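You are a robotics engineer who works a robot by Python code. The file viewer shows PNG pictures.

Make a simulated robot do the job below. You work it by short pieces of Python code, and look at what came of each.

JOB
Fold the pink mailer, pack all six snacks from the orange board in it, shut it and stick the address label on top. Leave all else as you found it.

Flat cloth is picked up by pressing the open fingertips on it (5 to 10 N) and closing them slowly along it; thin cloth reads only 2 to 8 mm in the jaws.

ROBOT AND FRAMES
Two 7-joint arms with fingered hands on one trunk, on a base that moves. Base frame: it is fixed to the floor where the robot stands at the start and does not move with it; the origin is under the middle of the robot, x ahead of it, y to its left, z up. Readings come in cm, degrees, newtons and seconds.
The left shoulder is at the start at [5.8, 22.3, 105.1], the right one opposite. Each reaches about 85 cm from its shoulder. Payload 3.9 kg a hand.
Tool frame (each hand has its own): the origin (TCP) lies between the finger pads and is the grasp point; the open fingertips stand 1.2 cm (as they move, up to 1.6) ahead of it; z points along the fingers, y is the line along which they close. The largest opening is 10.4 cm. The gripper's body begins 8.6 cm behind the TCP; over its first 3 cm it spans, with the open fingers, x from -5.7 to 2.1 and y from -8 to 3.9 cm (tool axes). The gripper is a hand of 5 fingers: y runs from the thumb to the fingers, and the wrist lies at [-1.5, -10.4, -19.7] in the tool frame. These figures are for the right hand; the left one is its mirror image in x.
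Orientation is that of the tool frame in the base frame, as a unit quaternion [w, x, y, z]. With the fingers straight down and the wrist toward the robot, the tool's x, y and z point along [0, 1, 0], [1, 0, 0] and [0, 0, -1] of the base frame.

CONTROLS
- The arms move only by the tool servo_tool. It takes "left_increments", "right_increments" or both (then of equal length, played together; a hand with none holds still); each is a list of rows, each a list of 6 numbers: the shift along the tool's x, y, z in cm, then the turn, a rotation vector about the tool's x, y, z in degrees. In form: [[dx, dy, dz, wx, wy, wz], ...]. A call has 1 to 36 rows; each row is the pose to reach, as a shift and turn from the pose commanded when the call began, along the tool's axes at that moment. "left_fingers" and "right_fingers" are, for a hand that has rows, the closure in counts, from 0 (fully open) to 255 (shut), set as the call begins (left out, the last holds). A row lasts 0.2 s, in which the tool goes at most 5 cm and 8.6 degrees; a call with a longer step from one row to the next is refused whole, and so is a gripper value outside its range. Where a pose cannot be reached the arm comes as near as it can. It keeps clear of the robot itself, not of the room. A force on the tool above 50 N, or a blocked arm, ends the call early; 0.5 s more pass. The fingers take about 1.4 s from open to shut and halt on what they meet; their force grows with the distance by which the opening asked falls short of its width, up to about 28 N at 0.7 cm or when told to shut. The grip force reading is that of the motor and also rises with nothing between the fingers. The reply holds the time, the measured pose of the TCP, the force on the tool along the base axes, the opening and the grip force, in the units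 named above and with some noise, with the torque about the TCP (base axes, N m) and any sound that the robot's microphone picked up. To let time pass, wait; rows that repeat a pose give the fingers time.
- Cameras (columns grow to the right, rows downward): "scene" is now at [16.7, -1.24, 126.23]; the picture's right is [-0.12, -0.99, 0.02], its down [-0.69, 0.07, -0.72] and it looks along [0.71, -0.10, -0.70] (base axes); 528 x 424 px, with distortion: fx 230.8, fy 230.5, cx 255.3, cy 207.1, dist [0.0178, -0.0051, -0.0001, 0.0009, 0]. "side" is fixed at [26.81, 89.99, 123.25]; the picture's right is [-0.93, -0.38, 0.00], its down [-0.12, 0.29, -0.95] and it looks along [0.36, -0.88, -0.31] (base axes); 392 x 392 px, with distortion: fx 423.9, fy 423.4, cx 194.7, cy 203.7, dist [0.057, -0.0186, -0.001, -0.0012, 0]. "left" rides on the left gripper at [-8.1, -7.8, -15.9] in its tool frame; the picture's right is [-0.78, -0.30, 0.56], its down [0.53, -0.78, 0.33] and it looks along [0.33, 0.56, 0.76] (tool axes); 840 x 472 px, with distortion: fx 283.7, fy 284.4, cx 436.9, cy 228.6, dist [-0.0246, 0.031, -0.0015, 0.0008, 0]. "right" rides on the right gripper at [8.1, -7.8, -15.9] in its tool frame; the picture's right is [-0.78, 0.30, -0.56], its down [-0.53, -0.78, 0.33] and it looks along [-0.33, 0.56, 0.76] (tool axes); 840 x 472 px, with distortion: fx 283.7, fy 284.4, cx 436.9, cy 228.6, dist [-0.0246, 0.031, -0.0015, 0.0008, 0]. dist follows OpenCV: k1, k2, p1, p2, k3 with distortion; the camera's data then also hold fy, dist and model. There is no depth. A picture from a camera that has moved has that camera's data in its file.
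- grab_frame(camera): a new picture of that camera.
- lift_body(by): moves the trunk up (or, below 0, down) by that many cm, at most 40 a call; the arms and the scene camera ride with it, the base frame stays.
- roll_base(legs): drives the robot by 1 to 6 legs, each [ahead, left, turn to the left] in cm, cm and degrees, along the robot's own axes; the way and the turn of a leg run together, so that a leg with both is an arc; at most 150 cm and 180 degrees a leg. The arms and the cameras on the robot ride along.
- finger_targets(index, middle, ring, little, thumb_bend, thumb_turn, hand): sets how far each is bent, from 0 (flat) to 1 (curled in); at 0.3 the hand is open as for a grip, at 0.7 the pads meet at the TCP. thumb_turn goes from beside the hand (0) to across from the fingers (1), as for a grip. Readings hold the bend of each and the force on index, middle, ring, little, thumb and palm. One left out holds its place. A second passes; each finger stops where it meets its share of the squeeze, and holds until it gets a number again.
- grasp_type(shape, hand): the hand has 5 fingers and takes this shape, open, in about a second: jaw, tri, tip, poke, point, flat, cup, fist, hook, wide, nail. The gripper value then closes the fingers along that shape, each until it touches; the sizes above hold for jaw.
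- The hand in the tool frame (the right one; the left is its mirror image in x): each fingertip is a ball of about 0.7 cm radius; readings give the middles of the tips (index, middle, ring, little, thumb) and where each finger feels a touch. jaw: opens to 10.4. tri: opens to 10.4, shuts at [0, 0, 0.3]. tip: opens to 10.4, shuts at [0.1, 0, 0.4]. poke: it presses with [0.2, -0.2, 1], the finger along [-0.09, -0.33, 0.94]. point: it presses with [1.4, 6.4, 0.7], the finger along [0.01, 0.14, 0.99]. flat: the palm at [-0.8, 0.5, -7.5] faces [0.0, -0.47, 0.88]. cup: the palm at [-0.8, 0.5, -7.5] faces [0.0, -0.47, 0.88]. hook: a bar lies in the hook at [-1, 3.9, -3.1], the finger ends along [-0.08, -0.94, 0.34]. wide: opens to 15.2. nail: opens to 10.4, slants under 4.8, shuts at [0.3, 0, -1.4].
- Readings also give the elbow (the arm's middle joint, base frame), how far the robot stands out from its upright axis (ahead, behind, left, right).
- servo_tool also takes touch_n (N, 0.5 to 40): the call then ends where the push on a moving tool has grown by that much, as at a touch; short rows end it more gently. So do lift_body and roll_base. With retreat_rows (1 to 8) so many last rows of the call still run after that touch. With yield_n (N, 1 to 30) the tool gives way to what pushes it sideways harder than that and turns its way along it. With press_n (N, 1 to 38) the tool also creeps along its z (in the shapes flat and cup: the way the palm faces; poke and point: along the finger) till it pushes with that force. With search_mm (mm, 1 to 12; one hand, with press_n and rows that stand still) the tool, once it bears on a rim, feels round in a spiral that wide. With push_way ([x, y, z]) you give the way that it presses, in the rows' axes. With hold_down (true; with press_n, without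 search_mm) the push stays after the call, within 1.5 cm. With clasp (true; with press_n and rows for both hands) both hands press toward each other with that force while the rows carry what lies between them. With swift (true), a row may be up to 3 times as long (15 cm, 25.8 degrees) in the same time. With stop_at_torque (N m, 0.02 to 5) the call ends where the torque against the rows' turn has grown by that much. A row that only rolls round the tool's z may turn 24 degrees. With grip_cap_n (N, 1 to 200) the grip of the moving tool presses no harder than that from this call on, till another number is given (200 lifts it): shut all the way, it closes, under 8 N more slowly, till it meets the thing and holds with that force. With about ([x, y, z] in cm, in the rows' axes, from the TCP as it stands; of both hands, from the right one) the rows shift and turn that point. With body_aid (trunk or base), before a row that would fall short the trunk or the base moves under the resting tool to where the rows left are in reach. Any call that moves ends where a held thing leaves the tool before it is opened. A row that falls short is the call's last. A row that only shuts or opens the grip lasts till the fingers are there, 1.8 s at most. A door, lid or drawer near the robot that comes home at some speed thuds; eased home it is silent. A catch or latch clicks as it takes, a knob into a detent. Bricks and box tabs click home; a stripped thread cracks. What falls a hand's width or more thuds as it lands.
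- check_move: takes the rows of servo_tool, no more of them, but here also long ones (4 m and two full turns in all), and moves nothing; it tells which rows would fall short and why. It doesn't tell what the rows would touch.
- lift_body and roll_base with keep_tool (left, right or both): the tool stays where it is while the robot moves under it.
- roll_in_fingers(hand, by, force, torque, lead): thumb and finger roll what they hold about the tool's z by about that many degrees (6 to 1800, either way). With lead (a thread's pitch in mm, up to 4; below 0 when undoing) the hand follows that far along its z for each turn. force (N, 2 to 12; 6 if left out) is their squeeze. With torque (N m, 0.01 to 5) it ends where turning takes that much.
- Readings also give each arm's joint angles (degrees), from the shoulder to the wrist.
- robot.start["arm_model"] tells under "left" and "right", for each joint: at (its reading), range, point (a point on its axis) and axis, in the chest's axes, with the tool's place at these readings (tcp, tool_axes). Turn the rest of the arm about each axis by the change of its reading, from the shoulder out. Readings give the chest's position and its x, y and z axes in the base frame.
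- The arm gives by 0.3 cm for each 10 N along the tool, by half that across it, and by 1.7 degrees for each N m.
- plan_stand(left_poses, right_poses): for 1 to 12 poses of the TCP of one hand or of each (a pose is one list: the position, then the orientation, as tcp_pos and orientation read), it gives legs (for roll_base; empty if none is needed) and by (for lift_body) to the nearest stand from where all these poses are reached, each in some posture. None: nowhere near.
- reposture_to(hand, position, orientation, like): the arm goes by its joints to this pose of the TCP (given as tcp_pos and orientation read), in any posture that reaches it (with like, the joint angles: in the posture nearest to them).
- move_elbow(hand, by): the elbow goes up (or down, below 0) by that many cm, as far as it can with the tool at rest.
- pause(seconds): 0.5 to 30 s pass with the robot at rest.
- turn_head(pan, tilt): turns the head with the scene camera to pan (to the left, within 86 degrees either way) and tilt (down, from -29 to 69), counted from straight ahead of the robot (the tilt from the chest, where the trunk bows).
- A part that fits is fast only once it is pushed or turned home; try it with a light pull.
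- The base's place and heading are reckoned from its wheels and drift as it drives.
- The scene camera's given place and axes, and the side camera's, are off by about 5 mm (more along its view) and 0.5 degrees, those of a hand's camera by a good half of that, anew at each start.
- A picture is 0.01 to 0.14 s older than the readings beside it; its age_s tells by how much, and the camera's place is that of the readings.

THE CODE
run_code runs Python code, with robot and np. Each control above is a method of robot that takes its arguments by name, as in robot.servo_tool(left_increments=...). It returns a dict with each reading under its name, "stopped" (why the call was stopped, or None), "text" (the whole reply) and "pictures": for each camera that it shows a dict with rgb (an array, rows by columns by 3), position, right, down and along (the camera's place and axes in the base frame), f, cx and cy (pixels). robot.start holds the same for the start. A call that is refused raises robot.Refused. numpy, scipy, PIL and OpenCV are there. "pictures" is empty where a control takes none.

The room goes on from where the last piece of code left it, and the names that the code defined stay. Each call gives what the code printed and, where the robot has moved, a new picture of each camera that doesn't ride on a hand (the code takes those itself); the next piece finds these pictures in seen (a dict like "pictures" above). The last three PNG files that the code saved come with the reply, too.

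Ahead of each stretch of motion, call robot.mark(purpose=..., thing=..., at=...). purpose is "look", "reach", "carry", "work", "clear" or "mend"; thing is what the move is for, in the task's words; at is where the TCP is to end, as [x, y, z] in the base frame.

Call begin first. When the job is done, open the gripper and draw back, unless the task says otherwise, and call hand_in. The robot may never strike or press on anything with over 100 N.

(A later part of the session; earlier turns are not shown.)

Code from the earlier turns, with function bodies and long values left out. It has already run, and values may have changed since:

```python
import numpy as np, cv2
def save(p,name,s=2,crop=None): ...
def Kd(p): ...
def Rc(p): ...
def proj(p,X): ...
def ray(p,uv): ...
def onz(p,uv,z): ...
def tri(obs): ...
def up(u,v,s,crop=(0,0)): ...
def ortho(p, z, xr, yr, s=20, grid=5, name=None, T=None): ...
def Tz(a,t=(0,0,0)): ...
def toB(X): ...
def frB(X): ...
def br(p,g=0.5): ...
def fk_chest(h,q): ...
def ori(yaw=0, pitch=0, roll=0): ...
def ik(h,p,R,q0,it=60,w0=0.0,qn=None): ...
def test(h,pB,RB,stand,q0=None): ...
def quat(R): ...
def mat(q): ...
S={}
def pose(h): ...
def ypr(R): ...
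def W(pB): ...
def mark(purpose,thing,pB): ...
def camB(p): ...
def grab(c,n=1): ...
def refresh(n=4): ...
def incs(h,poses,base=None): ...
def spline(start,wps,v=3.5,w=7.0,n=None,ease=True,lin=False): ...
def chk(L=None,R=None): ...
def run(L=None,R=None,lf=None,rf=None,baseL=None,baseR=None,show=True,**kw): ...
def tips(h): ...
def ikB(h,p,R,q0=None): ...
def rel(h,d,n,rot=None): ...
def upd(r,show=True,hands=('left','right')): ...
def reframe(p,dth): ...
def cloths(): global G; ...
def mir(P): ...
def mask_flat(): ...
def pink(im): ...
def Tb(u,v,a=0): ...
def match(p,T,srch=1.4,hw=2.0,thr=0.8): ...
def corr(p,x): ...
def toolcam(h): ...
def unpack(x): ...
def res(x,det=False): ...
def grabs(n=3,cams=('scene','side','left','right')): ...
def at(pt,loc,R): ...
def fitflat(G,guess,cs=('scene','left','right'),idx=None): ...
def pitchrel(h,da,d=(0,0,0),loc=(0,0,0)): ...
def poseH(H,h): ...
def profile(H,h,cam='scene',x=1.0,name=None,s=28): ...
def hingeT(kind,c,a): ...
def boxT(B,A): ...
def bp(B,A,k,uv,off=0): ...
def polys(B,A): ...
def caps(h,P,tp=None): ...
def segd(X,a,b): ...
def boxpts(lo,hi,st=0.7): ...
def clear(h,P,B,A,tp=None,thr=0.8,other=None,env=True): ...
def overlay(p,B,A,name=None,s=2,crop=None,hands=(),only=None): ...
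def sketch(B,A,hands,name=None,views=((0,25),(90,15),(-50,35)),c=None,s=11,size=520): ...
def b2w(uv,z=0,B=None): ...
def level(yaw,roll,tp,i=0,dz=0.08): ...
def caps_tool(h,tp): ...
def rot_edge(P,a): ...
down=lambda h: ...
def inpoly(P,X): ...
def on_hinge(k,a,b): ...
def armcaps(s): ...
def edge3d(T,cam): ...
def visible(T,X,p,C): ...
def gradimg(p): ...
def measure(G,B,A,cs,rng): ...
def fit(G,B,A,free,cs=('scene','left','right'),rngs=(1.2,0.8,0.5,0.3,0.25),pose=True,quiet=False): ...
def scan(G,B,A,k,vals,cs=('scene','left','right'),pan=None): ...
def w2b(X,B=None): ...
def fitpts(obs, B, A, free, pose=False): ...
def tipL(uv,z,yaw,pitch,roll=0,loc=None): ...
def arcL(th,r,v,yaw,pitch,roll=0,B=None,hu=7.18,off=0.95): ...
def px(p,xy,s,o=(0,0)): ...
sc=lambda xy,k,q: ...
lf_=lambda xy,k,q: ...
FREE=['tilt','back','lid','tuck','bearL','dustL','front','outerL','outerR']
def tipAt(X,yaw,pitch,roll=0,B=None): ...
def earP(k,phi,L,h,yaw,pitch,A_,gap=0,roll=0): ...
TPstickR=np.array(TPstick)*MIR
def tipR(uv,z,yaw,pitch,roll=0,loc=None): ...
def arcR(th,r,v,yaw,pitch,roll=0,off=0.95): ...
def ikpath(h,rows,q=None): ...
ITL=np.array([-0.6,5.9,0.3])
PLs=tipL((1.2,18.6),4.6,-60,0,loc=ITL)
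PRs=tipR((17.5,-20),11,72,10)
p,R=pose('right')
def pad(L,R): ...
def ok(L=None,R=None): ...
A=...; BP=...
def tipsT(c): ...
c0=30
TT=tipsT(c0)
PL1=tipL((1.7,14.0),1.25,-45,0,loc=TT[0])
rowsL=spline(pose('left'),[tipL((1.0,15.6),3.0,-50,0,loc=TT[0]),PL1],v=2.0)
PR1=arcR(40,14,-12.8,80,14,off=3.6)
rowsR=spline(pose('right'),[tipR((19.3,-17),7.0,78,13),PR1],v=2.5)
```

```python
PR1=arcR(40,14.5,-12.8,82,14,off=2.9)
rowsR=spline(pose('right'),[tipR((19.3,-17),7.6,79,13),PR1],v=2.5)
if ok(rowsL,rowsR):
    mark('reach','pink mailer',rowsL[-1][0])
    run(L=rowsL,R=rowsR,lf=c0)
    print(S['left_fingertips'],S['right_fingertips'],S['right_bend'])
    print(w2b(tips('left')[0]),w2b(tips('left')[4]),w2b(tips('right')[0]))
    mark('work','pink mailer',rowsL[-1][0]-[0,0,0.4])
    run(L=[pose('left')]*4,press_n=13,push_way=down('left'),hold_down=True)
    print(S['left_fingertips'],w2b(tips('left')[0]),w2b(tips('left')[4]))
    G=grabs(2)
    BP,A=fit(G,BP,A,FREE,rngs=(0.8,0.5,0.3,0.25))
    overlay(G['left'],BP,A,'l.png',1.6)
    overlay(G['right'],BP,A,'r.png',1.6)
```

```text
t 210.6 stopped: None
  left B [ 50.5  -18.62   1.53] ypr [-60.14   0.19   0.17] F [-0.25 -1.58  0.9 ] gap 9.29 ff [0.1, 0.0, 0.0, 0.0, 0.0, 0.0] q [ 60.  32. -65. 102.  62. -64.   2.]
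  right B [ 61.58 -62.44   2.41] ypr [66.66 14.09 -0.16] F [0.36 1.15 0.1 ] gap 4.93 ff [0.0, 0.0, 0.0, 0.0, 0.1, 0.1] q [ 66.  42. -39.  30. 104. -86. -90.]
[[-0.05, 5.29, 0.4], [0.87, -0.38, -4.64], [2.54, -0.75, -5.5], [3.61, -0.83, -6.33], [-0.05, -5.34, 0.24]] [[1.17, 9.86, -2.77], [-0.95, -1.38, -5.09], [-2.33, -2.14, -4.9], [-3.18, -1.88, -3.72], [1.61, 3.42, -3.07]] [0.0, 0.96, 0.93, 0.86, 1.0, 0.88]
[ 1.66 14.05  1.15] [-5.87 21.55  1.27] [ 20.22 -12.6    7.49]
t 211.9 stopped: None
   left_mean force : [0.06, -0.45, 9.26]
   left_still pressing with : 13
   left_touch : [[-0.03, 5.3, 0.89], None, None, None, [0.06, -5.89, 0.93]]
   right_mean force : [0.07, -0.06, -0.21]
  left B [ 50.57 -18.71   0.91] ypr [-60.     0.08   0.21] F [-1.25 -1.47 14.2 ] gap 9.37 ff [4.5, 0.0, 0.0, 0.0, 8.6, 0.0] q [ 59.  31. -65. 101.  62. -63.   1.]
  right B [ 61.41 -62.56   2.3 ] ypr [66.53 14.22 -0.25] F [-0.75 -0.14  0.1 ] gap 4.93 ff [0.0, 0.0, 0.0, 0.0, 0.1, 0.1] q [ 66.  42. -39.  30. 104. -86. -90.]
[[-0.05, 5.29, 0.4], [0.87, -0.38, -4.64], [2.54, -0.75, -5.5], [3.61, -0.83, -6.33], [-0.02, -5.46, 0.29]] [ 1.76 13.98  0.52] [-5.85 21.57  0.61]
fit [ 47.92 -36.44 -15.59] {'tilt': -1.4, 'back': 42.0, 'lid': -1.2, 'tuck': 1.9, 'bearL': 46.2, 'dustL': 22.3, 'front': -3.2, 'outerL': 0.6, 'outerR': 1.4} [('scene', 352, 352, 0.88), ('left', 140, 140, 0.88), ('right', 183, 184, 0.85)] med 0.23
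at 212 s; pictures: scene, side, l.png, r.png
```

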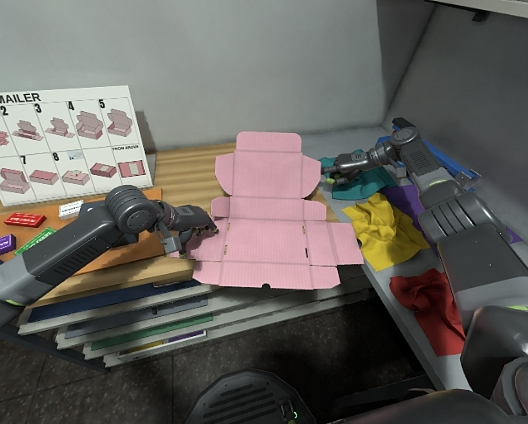

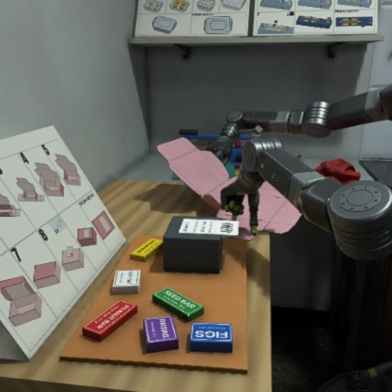

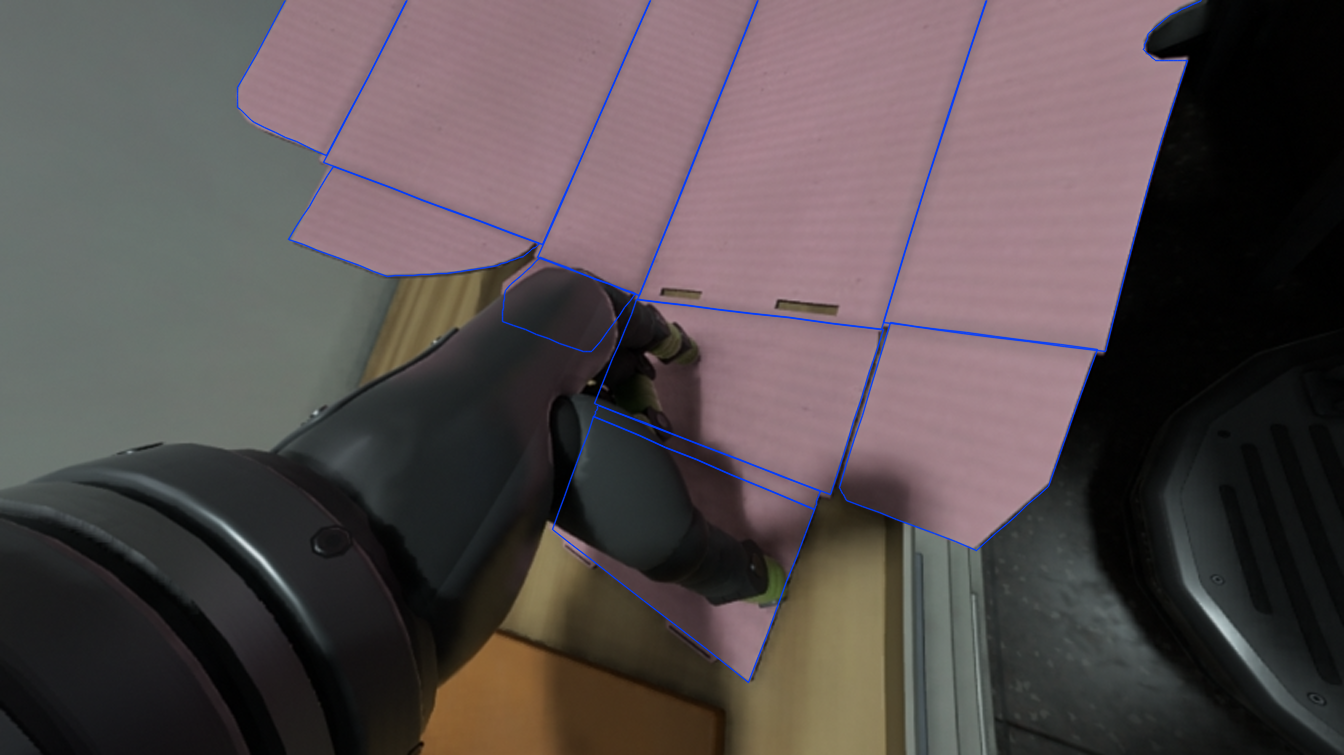

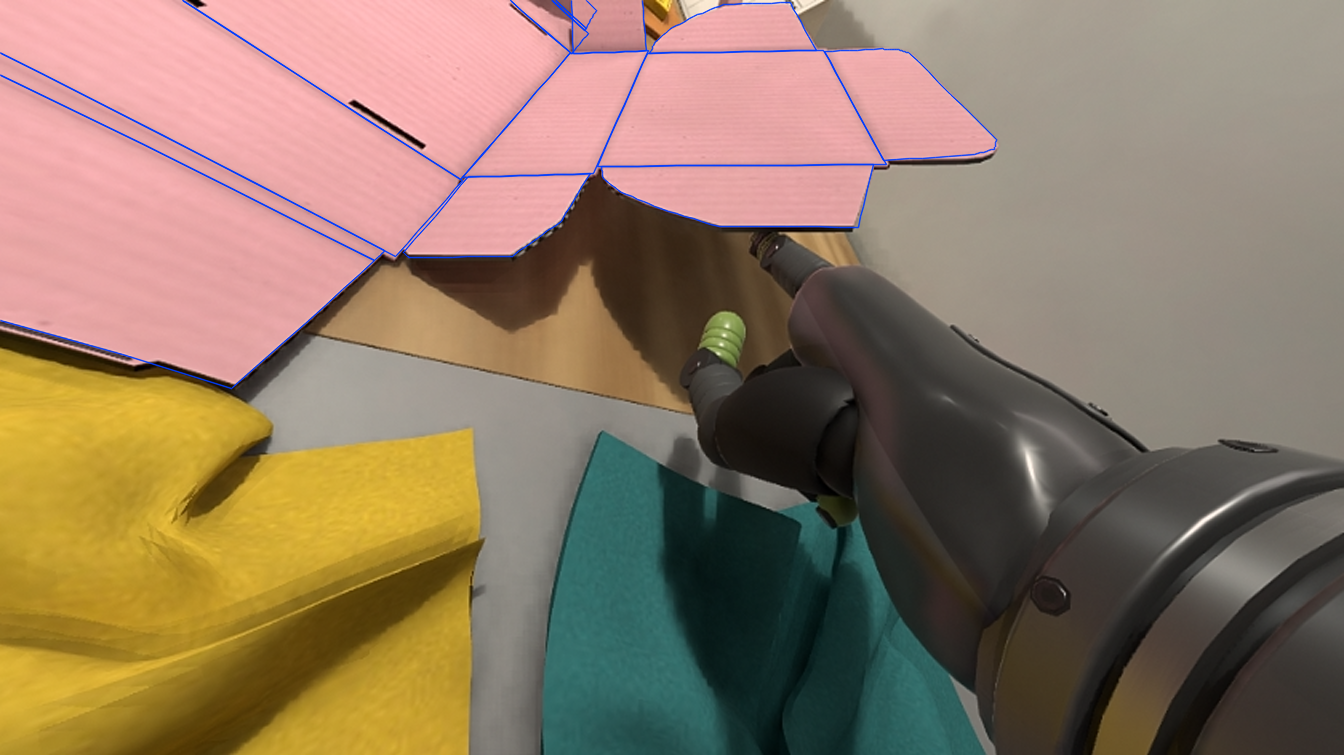

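```python
BP=np.array([47.85,-36.38,-15.4]);A.update(tilt=0,back=40.4,front=0,bearL=48)
WR=[arcR(55,14.3,-10.8,90,12,off=1.9),arcR(72,14,-9,99,7,off=1.1),arcR(86,14,-7.5,103,3)]
rows=spline(pose('right'),WR,v=2.0,w=6)
if ok(R=rows):
    mark('work','pink mailer',rows[-1][0])
    run(R=rows)
    G=grabs(2)
    A2=dict(A,back=82,lid=5,tuck=0);A2['back']=scan(G,BP,A2,'back',np.arange(70,92,1.))
    FREE=['tilt','back','lid','tuck','bearL','dustL','dustR','front','outerL','outerR']
    B1,A1=fit(G,BP,A2,FREE,rngs=(1.0,0.7,0.5,0.3,0.25))
    overlay(G['scene'],B1,A1,'s.png',4,(130,110,410,310))
    overlay(G['left'],B1,A1,'l.png',1.6)
```

```text
t 214.1 stopped: None
   left_still pressing with : 13
   left_touch : [[-0.08, 5.05, 1.0], None, None, None, [-0.22, -5.73, 0.94]]
   right_touch : [[2.05, 8.15, -3.12], None, None, None, None]
  left B [ 50.51 -18.85   1.14] ypr [-60.14   0.07  -0.15] F [ 1.8  -2.96 14.3 ] gap 9.08 ff [1.5, 0.0, 0.0, 0.0, 11.6, 0.1] q [ 59.  31. -65. 101.  62. -63.   1.]
  right B [ 55.5  -55.77  10.91] ypr [87.65  3.11  0.07] F [ 0.49 -1.03  0.1 ] gap 3.92 ff [0.7, 0.0, 0.0, 0.1, 0.0, 0.1] q [ 67.  49. -44.  63. 103. -97. -76.]
scan back 80.0 0.81
fit [ 47.08 -36.21 -17.34] {'tilt': -0.0, 'back': 79.5, 'lid': 1.2, 'tuck': 2.7, 'bearL': 49.3, 'dustL': 21.8, 'dustR': 3.2, 'front': 0.3, 'outerL': 0.4, 'outerR': 2.7} [('scene', 337, 338, 0.92), ('left', 131, 134, 0.85), ('right', 338, 341, 0.88)] med 0.2
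at 214 s; pictures: scene, side, s.png, l.png
```

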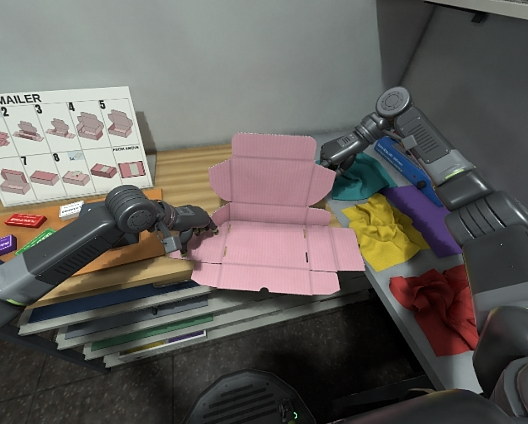

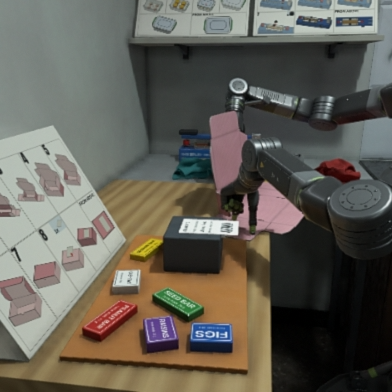

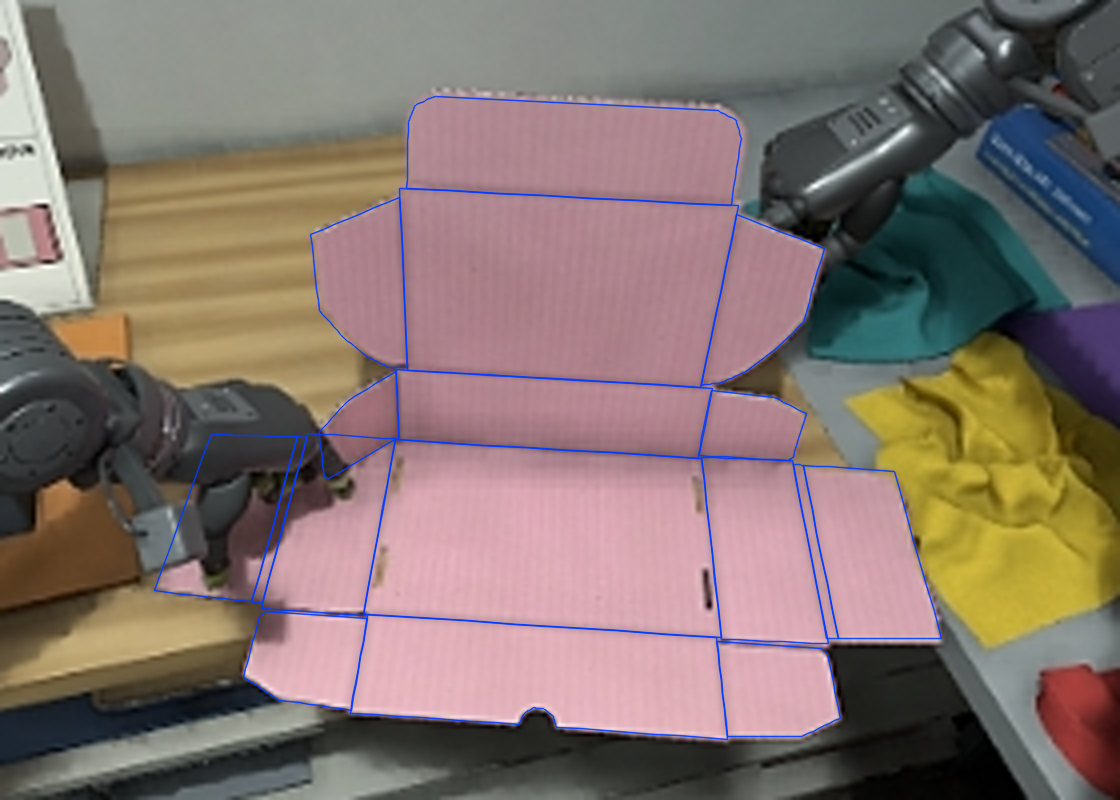

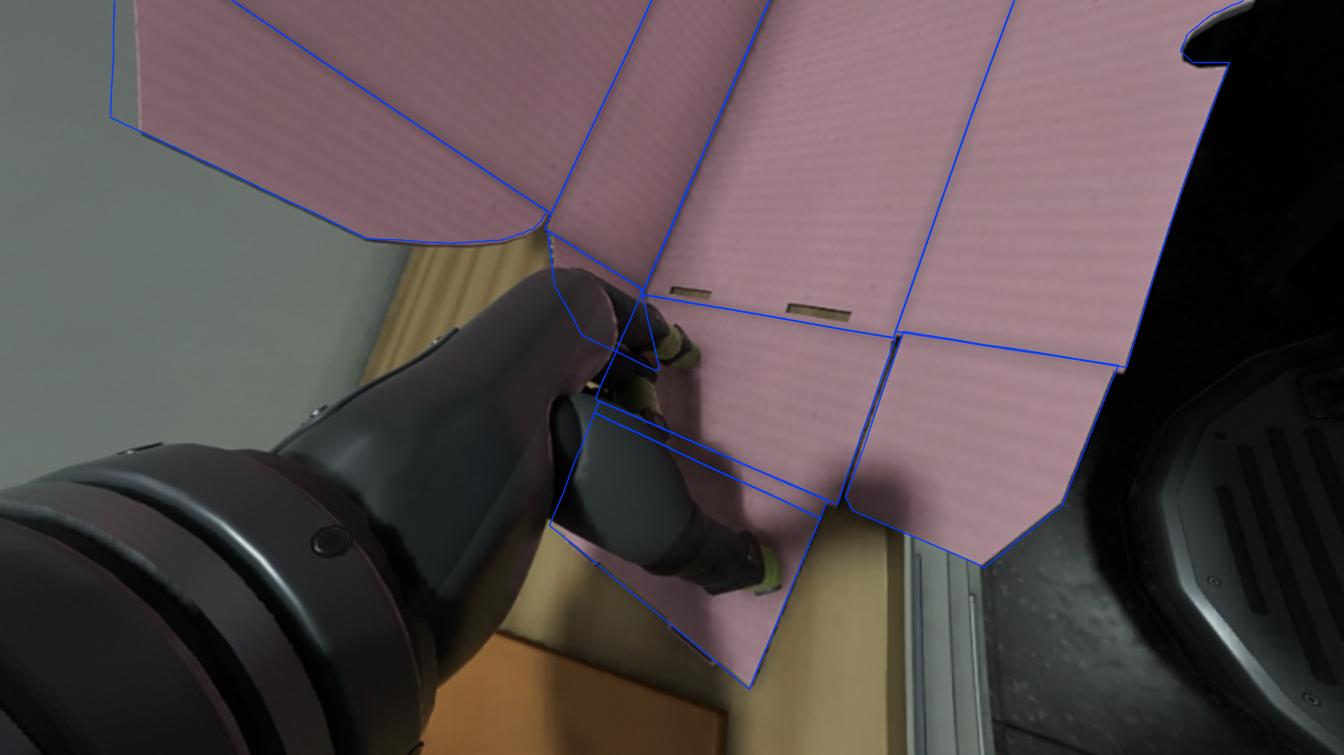

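```python
BP,A=B1,A1
WR=[arcR(83,15.5,-2,106,3),arcR(84,17.5,4,109,2)]
rows=spline(pose('right'),WR,v=3.0,w=6)
for P,(q,ep,er,pts) in zip(rows,ikpath('right',rows)): print(np.round(q),round(ep,2),clear('right',P,BP,dict(A,back=82,lid=3),tp=TPstickR,thr=1.0))
print(w2b(tips('left')[0]),w2b(tips('left')[4]),S['left_fingertips'])
if ok(R=rows):
    mark('work','pink mailer',rows[-1][0])
    run(R=rows)
    G=grabs(2)
    B1,A1=fit(G,BP,dict(A,back=82),FREE,rngs=(1.0,0.7,0.5,0.3,0.25))
    print(w2b(tips('left')[0],B1),w2b(tips('left')[4],B1),w2b(tips('right')[0],B1))
    overlay(G['scene'],B1,A1,'s.png',4,(130,110,410,310))
    overlay(G['right'],B1,A1,'r.png',1.6)
```

```text
[ 68.  48. -45.  64. 103. -97. -74.] 0.0 {'lid:index2': 0.37, 'lid:index1': 1.0}
[ 70.  45. -46.  64. 102. -96. -72.] 0.0 {'lid:index2': 0.22, 'lid:index1': 0.86}
[ 72.  42. -48.  64. 102. -96. -70.] 0.0 {'lid:index2': 0.07, 'lid:index1': 0.75}
[ 75.  38. -49.  62. 101. -96. -69.] 0.0 {'lid:index2': -0.02, 'lid:index1': 0.73}
[ 77.  37. -51.  60. 101. -96. -69.] 0.0 {'lid:index2': -0.02, 'lid:index1': 0.76, 'tuck:index1': 0.85, 'tuck:index2': 0.99}
[ 1.79 14.17  0.67] [-5.57 21.13  0.72] [[-0.01, 5.03, 0.48], [0.96, -0.32, -5.03], [2.52, -0.69, -5.79], [3.57, -0.73, -6.4], [0.1, -5.1, 0.41]]
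t 215.7 stopped: None
   left_still pressing with : 13
   left_touch : [[-0.12, 4.56, 1.22], None, None, None, [-0.26, -5.27, 1.06]]
   right_touch : [[0.89, 10.01, -2.95], None, None, None, None]
  left B [ 50.5  -18.78   1.17] ypr [-60.25   0.58  -0.1 ] F [-1.11  2.4  13.2 ] gap 9.31 ff [8.9, 0.0, 0.0, 0.0, 4.4, 0.0] q [ 59.  31. -65. 101.  62. -63.   1.]
  right B [ 59.36 -44.74  14.35] ypr [91.69  1.85  0.  ] F [ 1.03  0.49 -1.6 ] gap 5.03 ff [0.8, 0.0, 0.1, 0.0, 0.0, 0.0] q [ 76.  36. -48.  61.  99. -97. -68.]
fit [ 47.04 -36.35 -17.58] {'tilt': -0.6, 'back': 83.4, 'lid': 3.0, 'tuck': -7.0, 'bearL': 47.1, 'dustL': 19.5, 'dustR': 1.1, 'front': -1.6, 'outerL': 0.6, 'outerR': 1.2} [('scene', 338, 338, 0.96), ('left', 134, 134, 0.97), ('right', 276, 303, 0.79)] med 0.25
[ 1.06 14.96  0.56] [-5.56 21.02  0.79] [10.84  4.83 17.5 ]
at 216 s; pictures: scene, side, s.png, r.png
```

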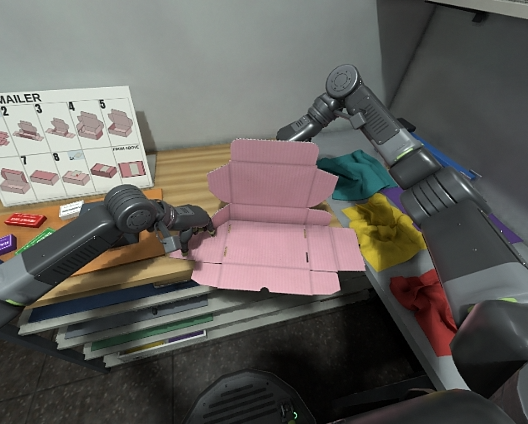

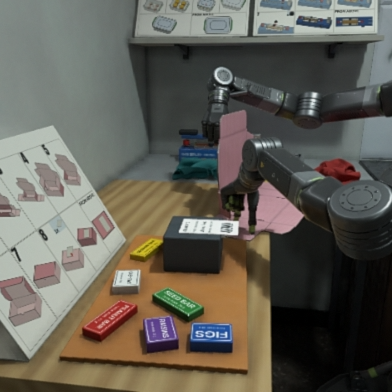

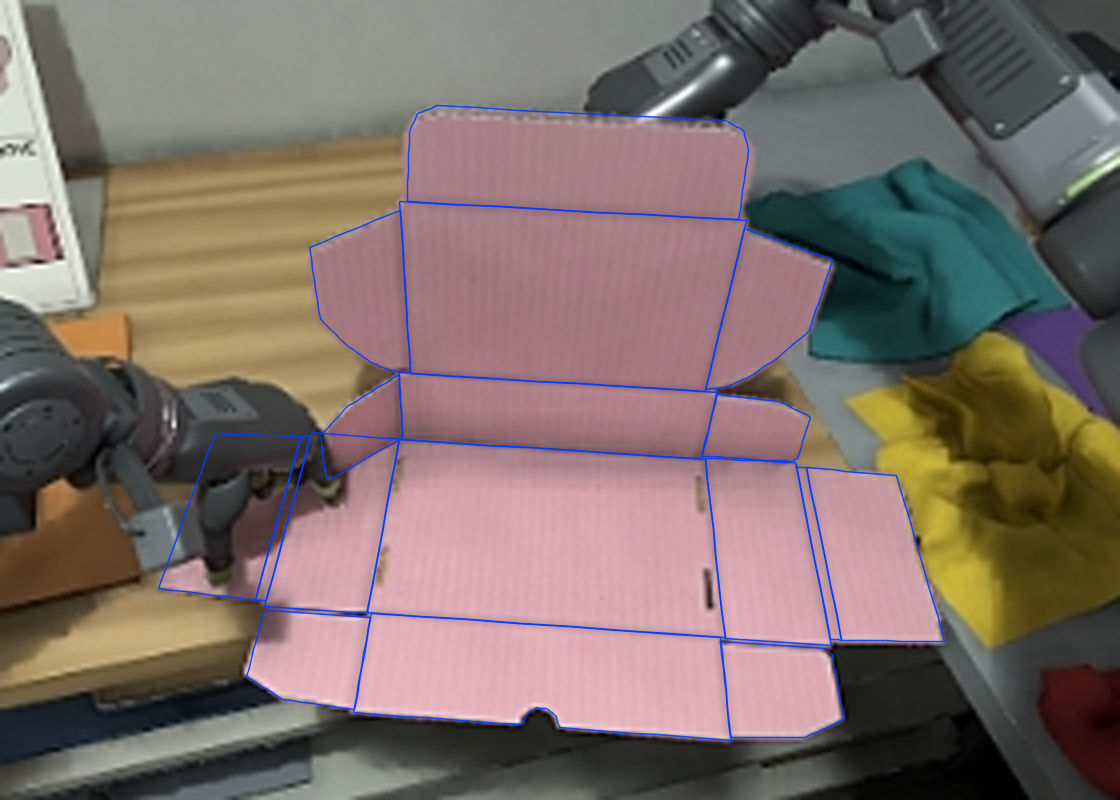

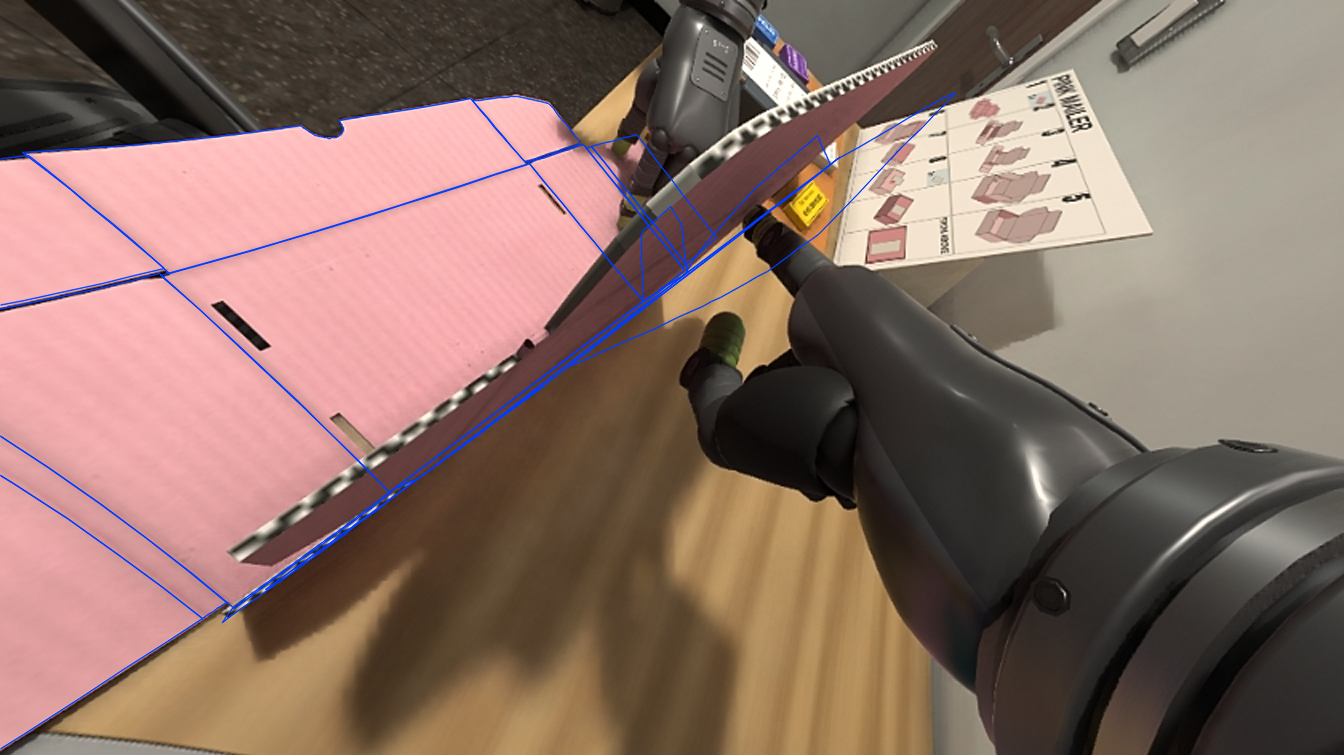

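```python
BP,A=B1,dict(A1,tuck=0,tilt=0)
print(S['left_fingertips'],S['left_bend'])
for n,a,b,r in caps('left',pose('left')):
    if n[:5] in('index','middl','thumb'): print(n,w2b(a),w2b(b),r)
def dB(d): return Tb(*BP)[:3,:3]@np.array([d[0],d[1],d[2] if len(d)>2 else 0.])
p,R=pose('left')
for d in ((0,0),(0.8,0.2),(1.8,1.3),(2.6,1.8),(3.2,2.0)):
    P=(p+dB(d),R)
    for th in (84,100,115,130):
        out=None
        for ph in np.arange(-50,60,2.):
            c=clear('left',P,BP,dict(A,back=th,bearL=ph),thr=0.0,env=False)
            c={k:v for k,v in c.items() if k.startswith('bearL')}
            if c: out=(ph,c);break
        print(d,th,out)
save(G['left'],'l.png',3,(300,100,600,400))
```

```text
[[-0.01, 4.17, 0.65], [0.9, -0.19, -5.82], [2.52, -0.37, -6.48], [3.7, -0.55, -6.97], [-0.04, -4.8, 0.33]] [0.4, 1.0, 1.0, 1.0, 0.36, 0.99]
index1 [-1.17 15.41  8.59] [ 0.82 14.43  4.57] 0.9
index2 [ 0.82 14.43  4.57] [ 1.06 14.96  0.56] 0.75
middle1 [ 0.69 16.55  9.  ] [ 0.98 16.27  4.21] 0.9
middle2 [ 0.98 16.27  4.21] [-1.57 18.63  6.99] 0.75
thumb1 [-4.26 19.9   9.64] [-5.73 21.22  5.48] 1.4
thumb2 [-5.73 21.22  5.48] [-5.56 21.02  0.79] 0.85
(0, 0) 84 (np.float64(54.0), {'bearL:index2': -0.01})
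(0, 0) 100 (np.float64(44.0), {'bearL:middle1': -0.1})
(0, 0) 115 (np.float64(44.0), {'bearL:index2': -0.09})
(0, 0) 130 (np.float64(32.0), {'bearL:index2': -0.09})
(0.8, 0.2) 84 (np.float64(48.0), {'bearL:index2': -0.14})
(0.8, 0.2) 100 (np.float64(34.0), {'bearL:middle1': -0.05})
(0.8, 0.2) 115 (np.float64(28.0), {'bearL:middle1': -0.01})
(0.8, 0.2) 130 (np.float64(18.0), {'bearL:index2': -0.04})
(1.8, 1.3) 84 (np.float64(36.0), {'bearL:index2': -0.2})
(1.8, 1.3) 100 (np.float64(24.0), {'bearL:middle1': -0.0})
(1.8, 1.3) 115 (np.float64(16.0), {'bearL:middle1': -0.04})
(1.8, 1.3) 130 (np.float64(0.0), {'bearL:index1': -0.1})
(2.6, 1.8) 84 (np.float64(26.0), {'bearL:index2': -0.02})
(2.6, 1.8) 100 (np.float64(18.0), {'bearL:middle1': -0.01})
(2.6, 1.8) 115 (np.float64(8.0), {'bearL:index1': -0.1, 'bearL:middle1': -0.08})
(2.6, 1.8) 130 (np.float64(-8.0), {'bearL:index1': -0.12})
(3.2, 2.0) 84 (np.float64(22.0), {'bearL:index2': -0.21})
(3.2, 2.0) 100 (np.float64(14.0), {'bearL:middle1': -0.07})
(3.2, 2.0) 115 (np.float64(2.0), {'bearL:index1': -0.12})
(3.2, 2.0) 130 (np.float64(-14.0), {'bearL:index1': -0.04})
at 216 s; pictures: l.png
```

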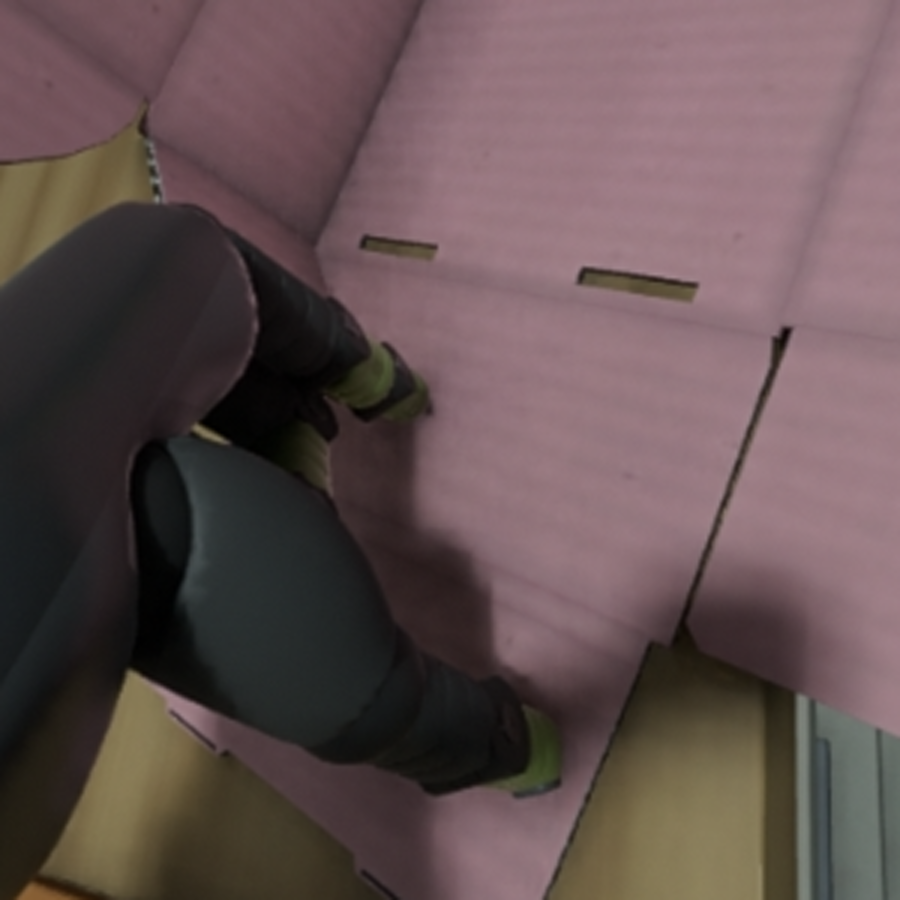

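```python
p,R=pose('left')
rows=spline((p,R),[(p+dB((1.4,-0.1)),R),(p+dB((3.0,0.6)),R),(p+dB((4.6,1.4)),R)],v=1.1)
if ok(L=rows):
    mark('work','pink mailer',rows[-1][0])
    run(L=rows,press_n=14,push_way=down('left'),hold_down=True)
    G=grabs(2)
    A2=dict(A);A2['bearL']=scan(G,BP,A2,'bearL',np.arange(0,50,2.))
    B1,A1=fit(G,BP,A2,[k for k in FREE if k!='tuck'],rngs=(1.0,0.7,0.5,0.3,0.25))
    print(S['left_fingertips'],w2b(tips('left')[0],B1),w2b(tips('left')[4],B1),w2b(tips('right')[0],B1))
    overlay(G['scene'],B1,A1,'s.png',4,(130,110,410,310))
    overlay(G['left'],B1,A1,'l.png',1.6)
```

```text
t 217.9 stopped: None
   left_still pressing with : 14
   left_touch : [[-0.46, 4.53, 1.24], None, None, None, [-0.42, -4.89, 1.22]]
   right_touch : [[1.05, 8.34, -3.28], None, None, None, None]
  left B [ 55.31 -18.94   1.42] ypr [-60.36   0.39  -0.27] F [-4.25 -0.7  12.8 ] gap 9.18 ff [8.2, 0.1, 0.0, 0.0, 5.6, 0.0] q [ 62.  27. -64.  90.  67. -62.  -7.]
  right B [ 59.18 -44.87  14.32] ypr [91.68  1.95 -0.13] F [ 0.3  -0.48  0.9 ] gap 4.39 ff [0.6, 0.1, 0.1, 0.0, 0.1, 0.1] q [ 76.  36. -48.  61.  99. -97. -68.]
scan bearL 8.0 0.76
fit [ 47.1  -36.03 -19.2 ] {'tilt': -0.7, 'back': 80.0, 'lid': 8.5, 'bearL': 15.4, 'dustL': 20.4, 'dustR': -4.7, 'front': -2.9, 'outerL': 1.1, 'outerR': 1.3} [('scene', 348, 348, 0.96), ('left', 118, 118, 0.94), ('right', 214, 220, 0.92)] med 0.25
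[[-0.13, 3.95, 0.72], [0.9, -0.19, -5.82], [2.41, -0.51, -6.39], [3.56, -0.61, -6.9], [-0.19, -4.44, 0.47]] [ 5.02 16.13  0.73] [-1.33 21.61  0.92] [10.91  3.86 16.41]
at 222 s; pictures: scene, side, s.png, l.png
```

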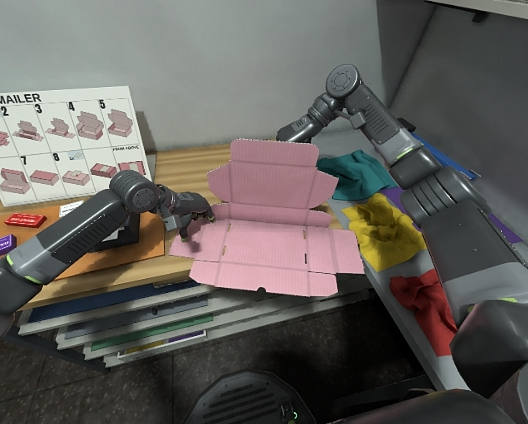

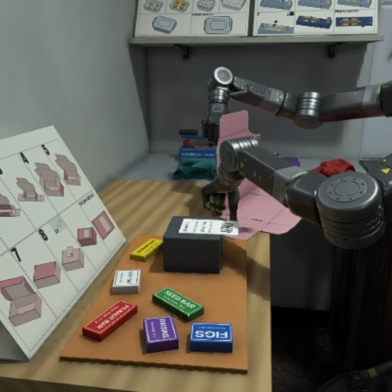

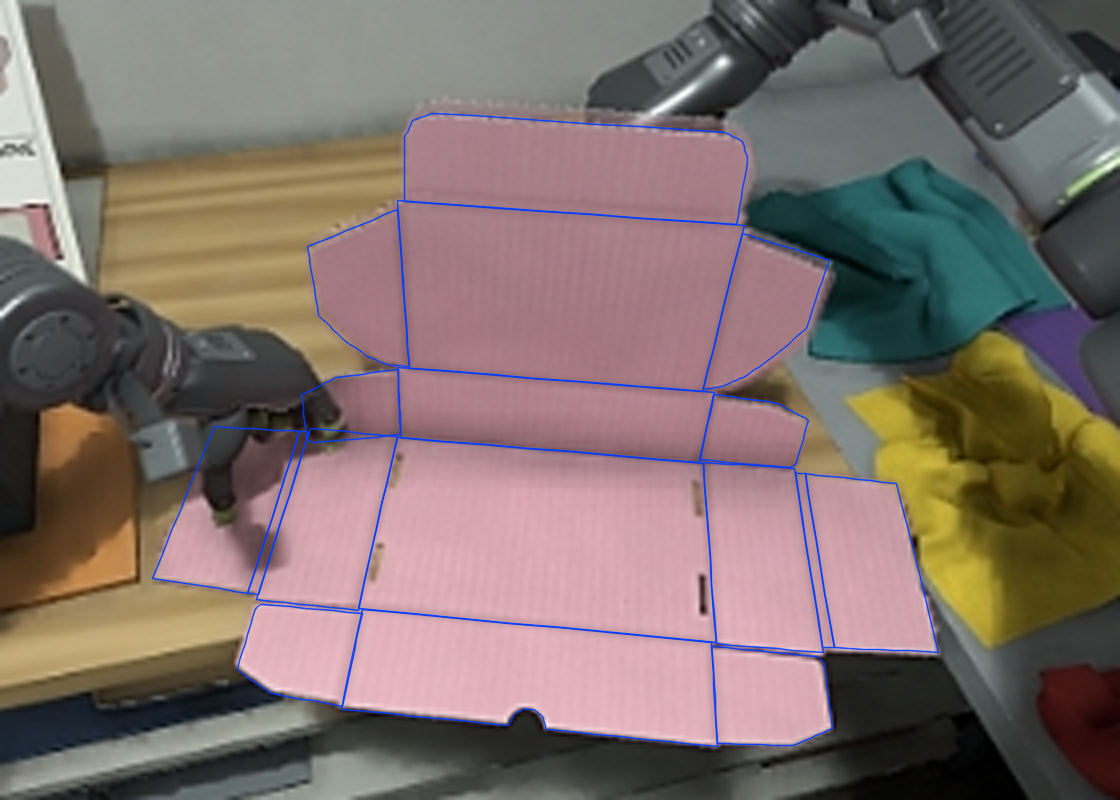

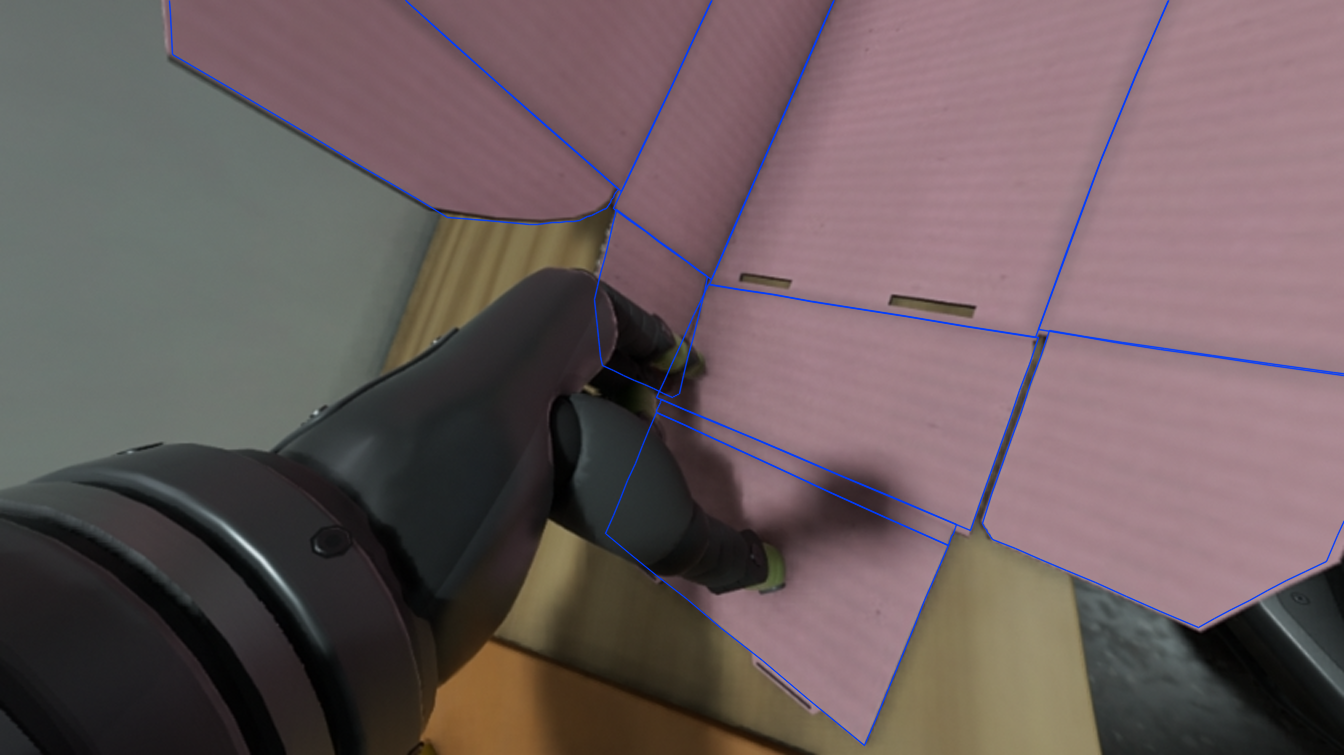

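```python
BP,A=B1,dict(A1,tuck=0,tilt=0)
WR=[arcR(100,16.5,4,108,-3),arcR(116,15.5,4.5,104,-10),arcR(133,14,5,100,-18)]
rows=spline(pose('right'),WR,v=2.0,w=6)
for P,th in zip(WR,(97,112,129)): print(np.round(ikB('right',*P)[0]),clear('right',P,BP,dict(A,back=th,lid=6,dustR=0),tp=TPstickR,thr=1.0,other=caps('left',pose('left'))),clear('left',pose('left'),BP,dict(A,back=th,lid=6,bearL=-40),thr=1.0,env=False))
if ok(R=rows):
    mark('work','pink mailer',rows[-1][0])
    run(R=rows)
    G=grabs(1)
    A2=dict(A,back=125,lid=10,bearL=-15,dustR=0);A2['back']=scan(G,BP,A2,'back',np.arange(100,135,1.5))
    A2['bearL']=scan(G,BP,A2,'bearL',np.arange(-40,20,2.))
    B1,A1=fit(G,BP,A2,[k for k in FREE if k!='tuck'],rngs=(1.0,0.7,0.5,0.3,0.25))
    print(S['left_fingertips'],w2b(tips('left')[0],B1),w2b(tips('left')[4],B1),w2b(tips('right')[0],B1))
    overlay(G['scene'],B1,A1,'s.png',4,(130,110,410,310))
    overlay(G['left'],B1,A1,'l.png',1.6)
```

```text
[ 72.  43. -49.  80.  98. -94. -55.] {'lid:index2': 0.18} {'innerL:thumb2': -0.22, 'outerL:index2': -0.2, 'dustL:palm': 0.72, 'stripL:index2': 0.94}
[ 70.  46. -51.  95.  94. -92. -40.] {'lid:index2': -0.15} {'innerL:thumb2': -0.22, 'outerL:index2': -0.2, 'stripL:index2': 0.94}
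[ 70.  46. -56. 104.  88. -93. -27.] {'lid:index2': -0.21} {'innerL:thumb2': -0.22, 'outerL:index2': -0.2, 'stripL:index2': 0.94}
t 224.3 stopped: None
   left_still pressing with : 14
   left_touch : [[-0.04, 4.53, 1.14], None, None, None, [-0.41, -5.64, 1.01]]
   right_touch : [[2.01, 9.78, -1.71], None, None, None, None]
  left B [ 55.29 -18.88   1.22] ypr [-60.14   0.21  -0.08] F [-1.34 -1.44 14.4 ] gap 9.32 ff [5.7, 0.1, 0.0, 0.0, 8.6, 0.0] q [ 62.  27. -64.  89.  66. -62.  -7.]
  right B [ 46.89 -40.91  11.52] ypr [ 80.58 -18.08  -0.1 ] F [ 1.53 -0.95 -0.2 ] gap 4.29 ff [1.4, 0.0, 0.0, 0.1, 0.1, 0.0] q [ 69.  46. -55. 105.  87. -94. -27.]
scan back 124.0 0.81
scan bearL 2.0 0.74
fit [ 47.02 -35.95 -19.54] {'tilt': 1.4, 'back': 125.3, 'lid': 4.8, 'bearL': 4.5, 'dustL': 21.0, 'dustR': 1.6, 'front': 2.5, 'outerL': -0.3, 'outerR': 2.7} [('scene', 264, 280, 0.9), ('left', 107, 108, 0.93), ('right', 171, 171, 0.97)] med 0.21
[[0.0, 4.47, 0.64], [0.9, -0.19, -5.82], [2.41, -0.51, -6.39], [3.73, -0.58, -7.02], [-0.1, -5.02, 0.47]] [ 5.48 15.94  0.6 ] [-1.79 22.04  0.73] [-1.58  4.1  10.48]
at 225 s; pictures: scene, side, s.png, l.png
```

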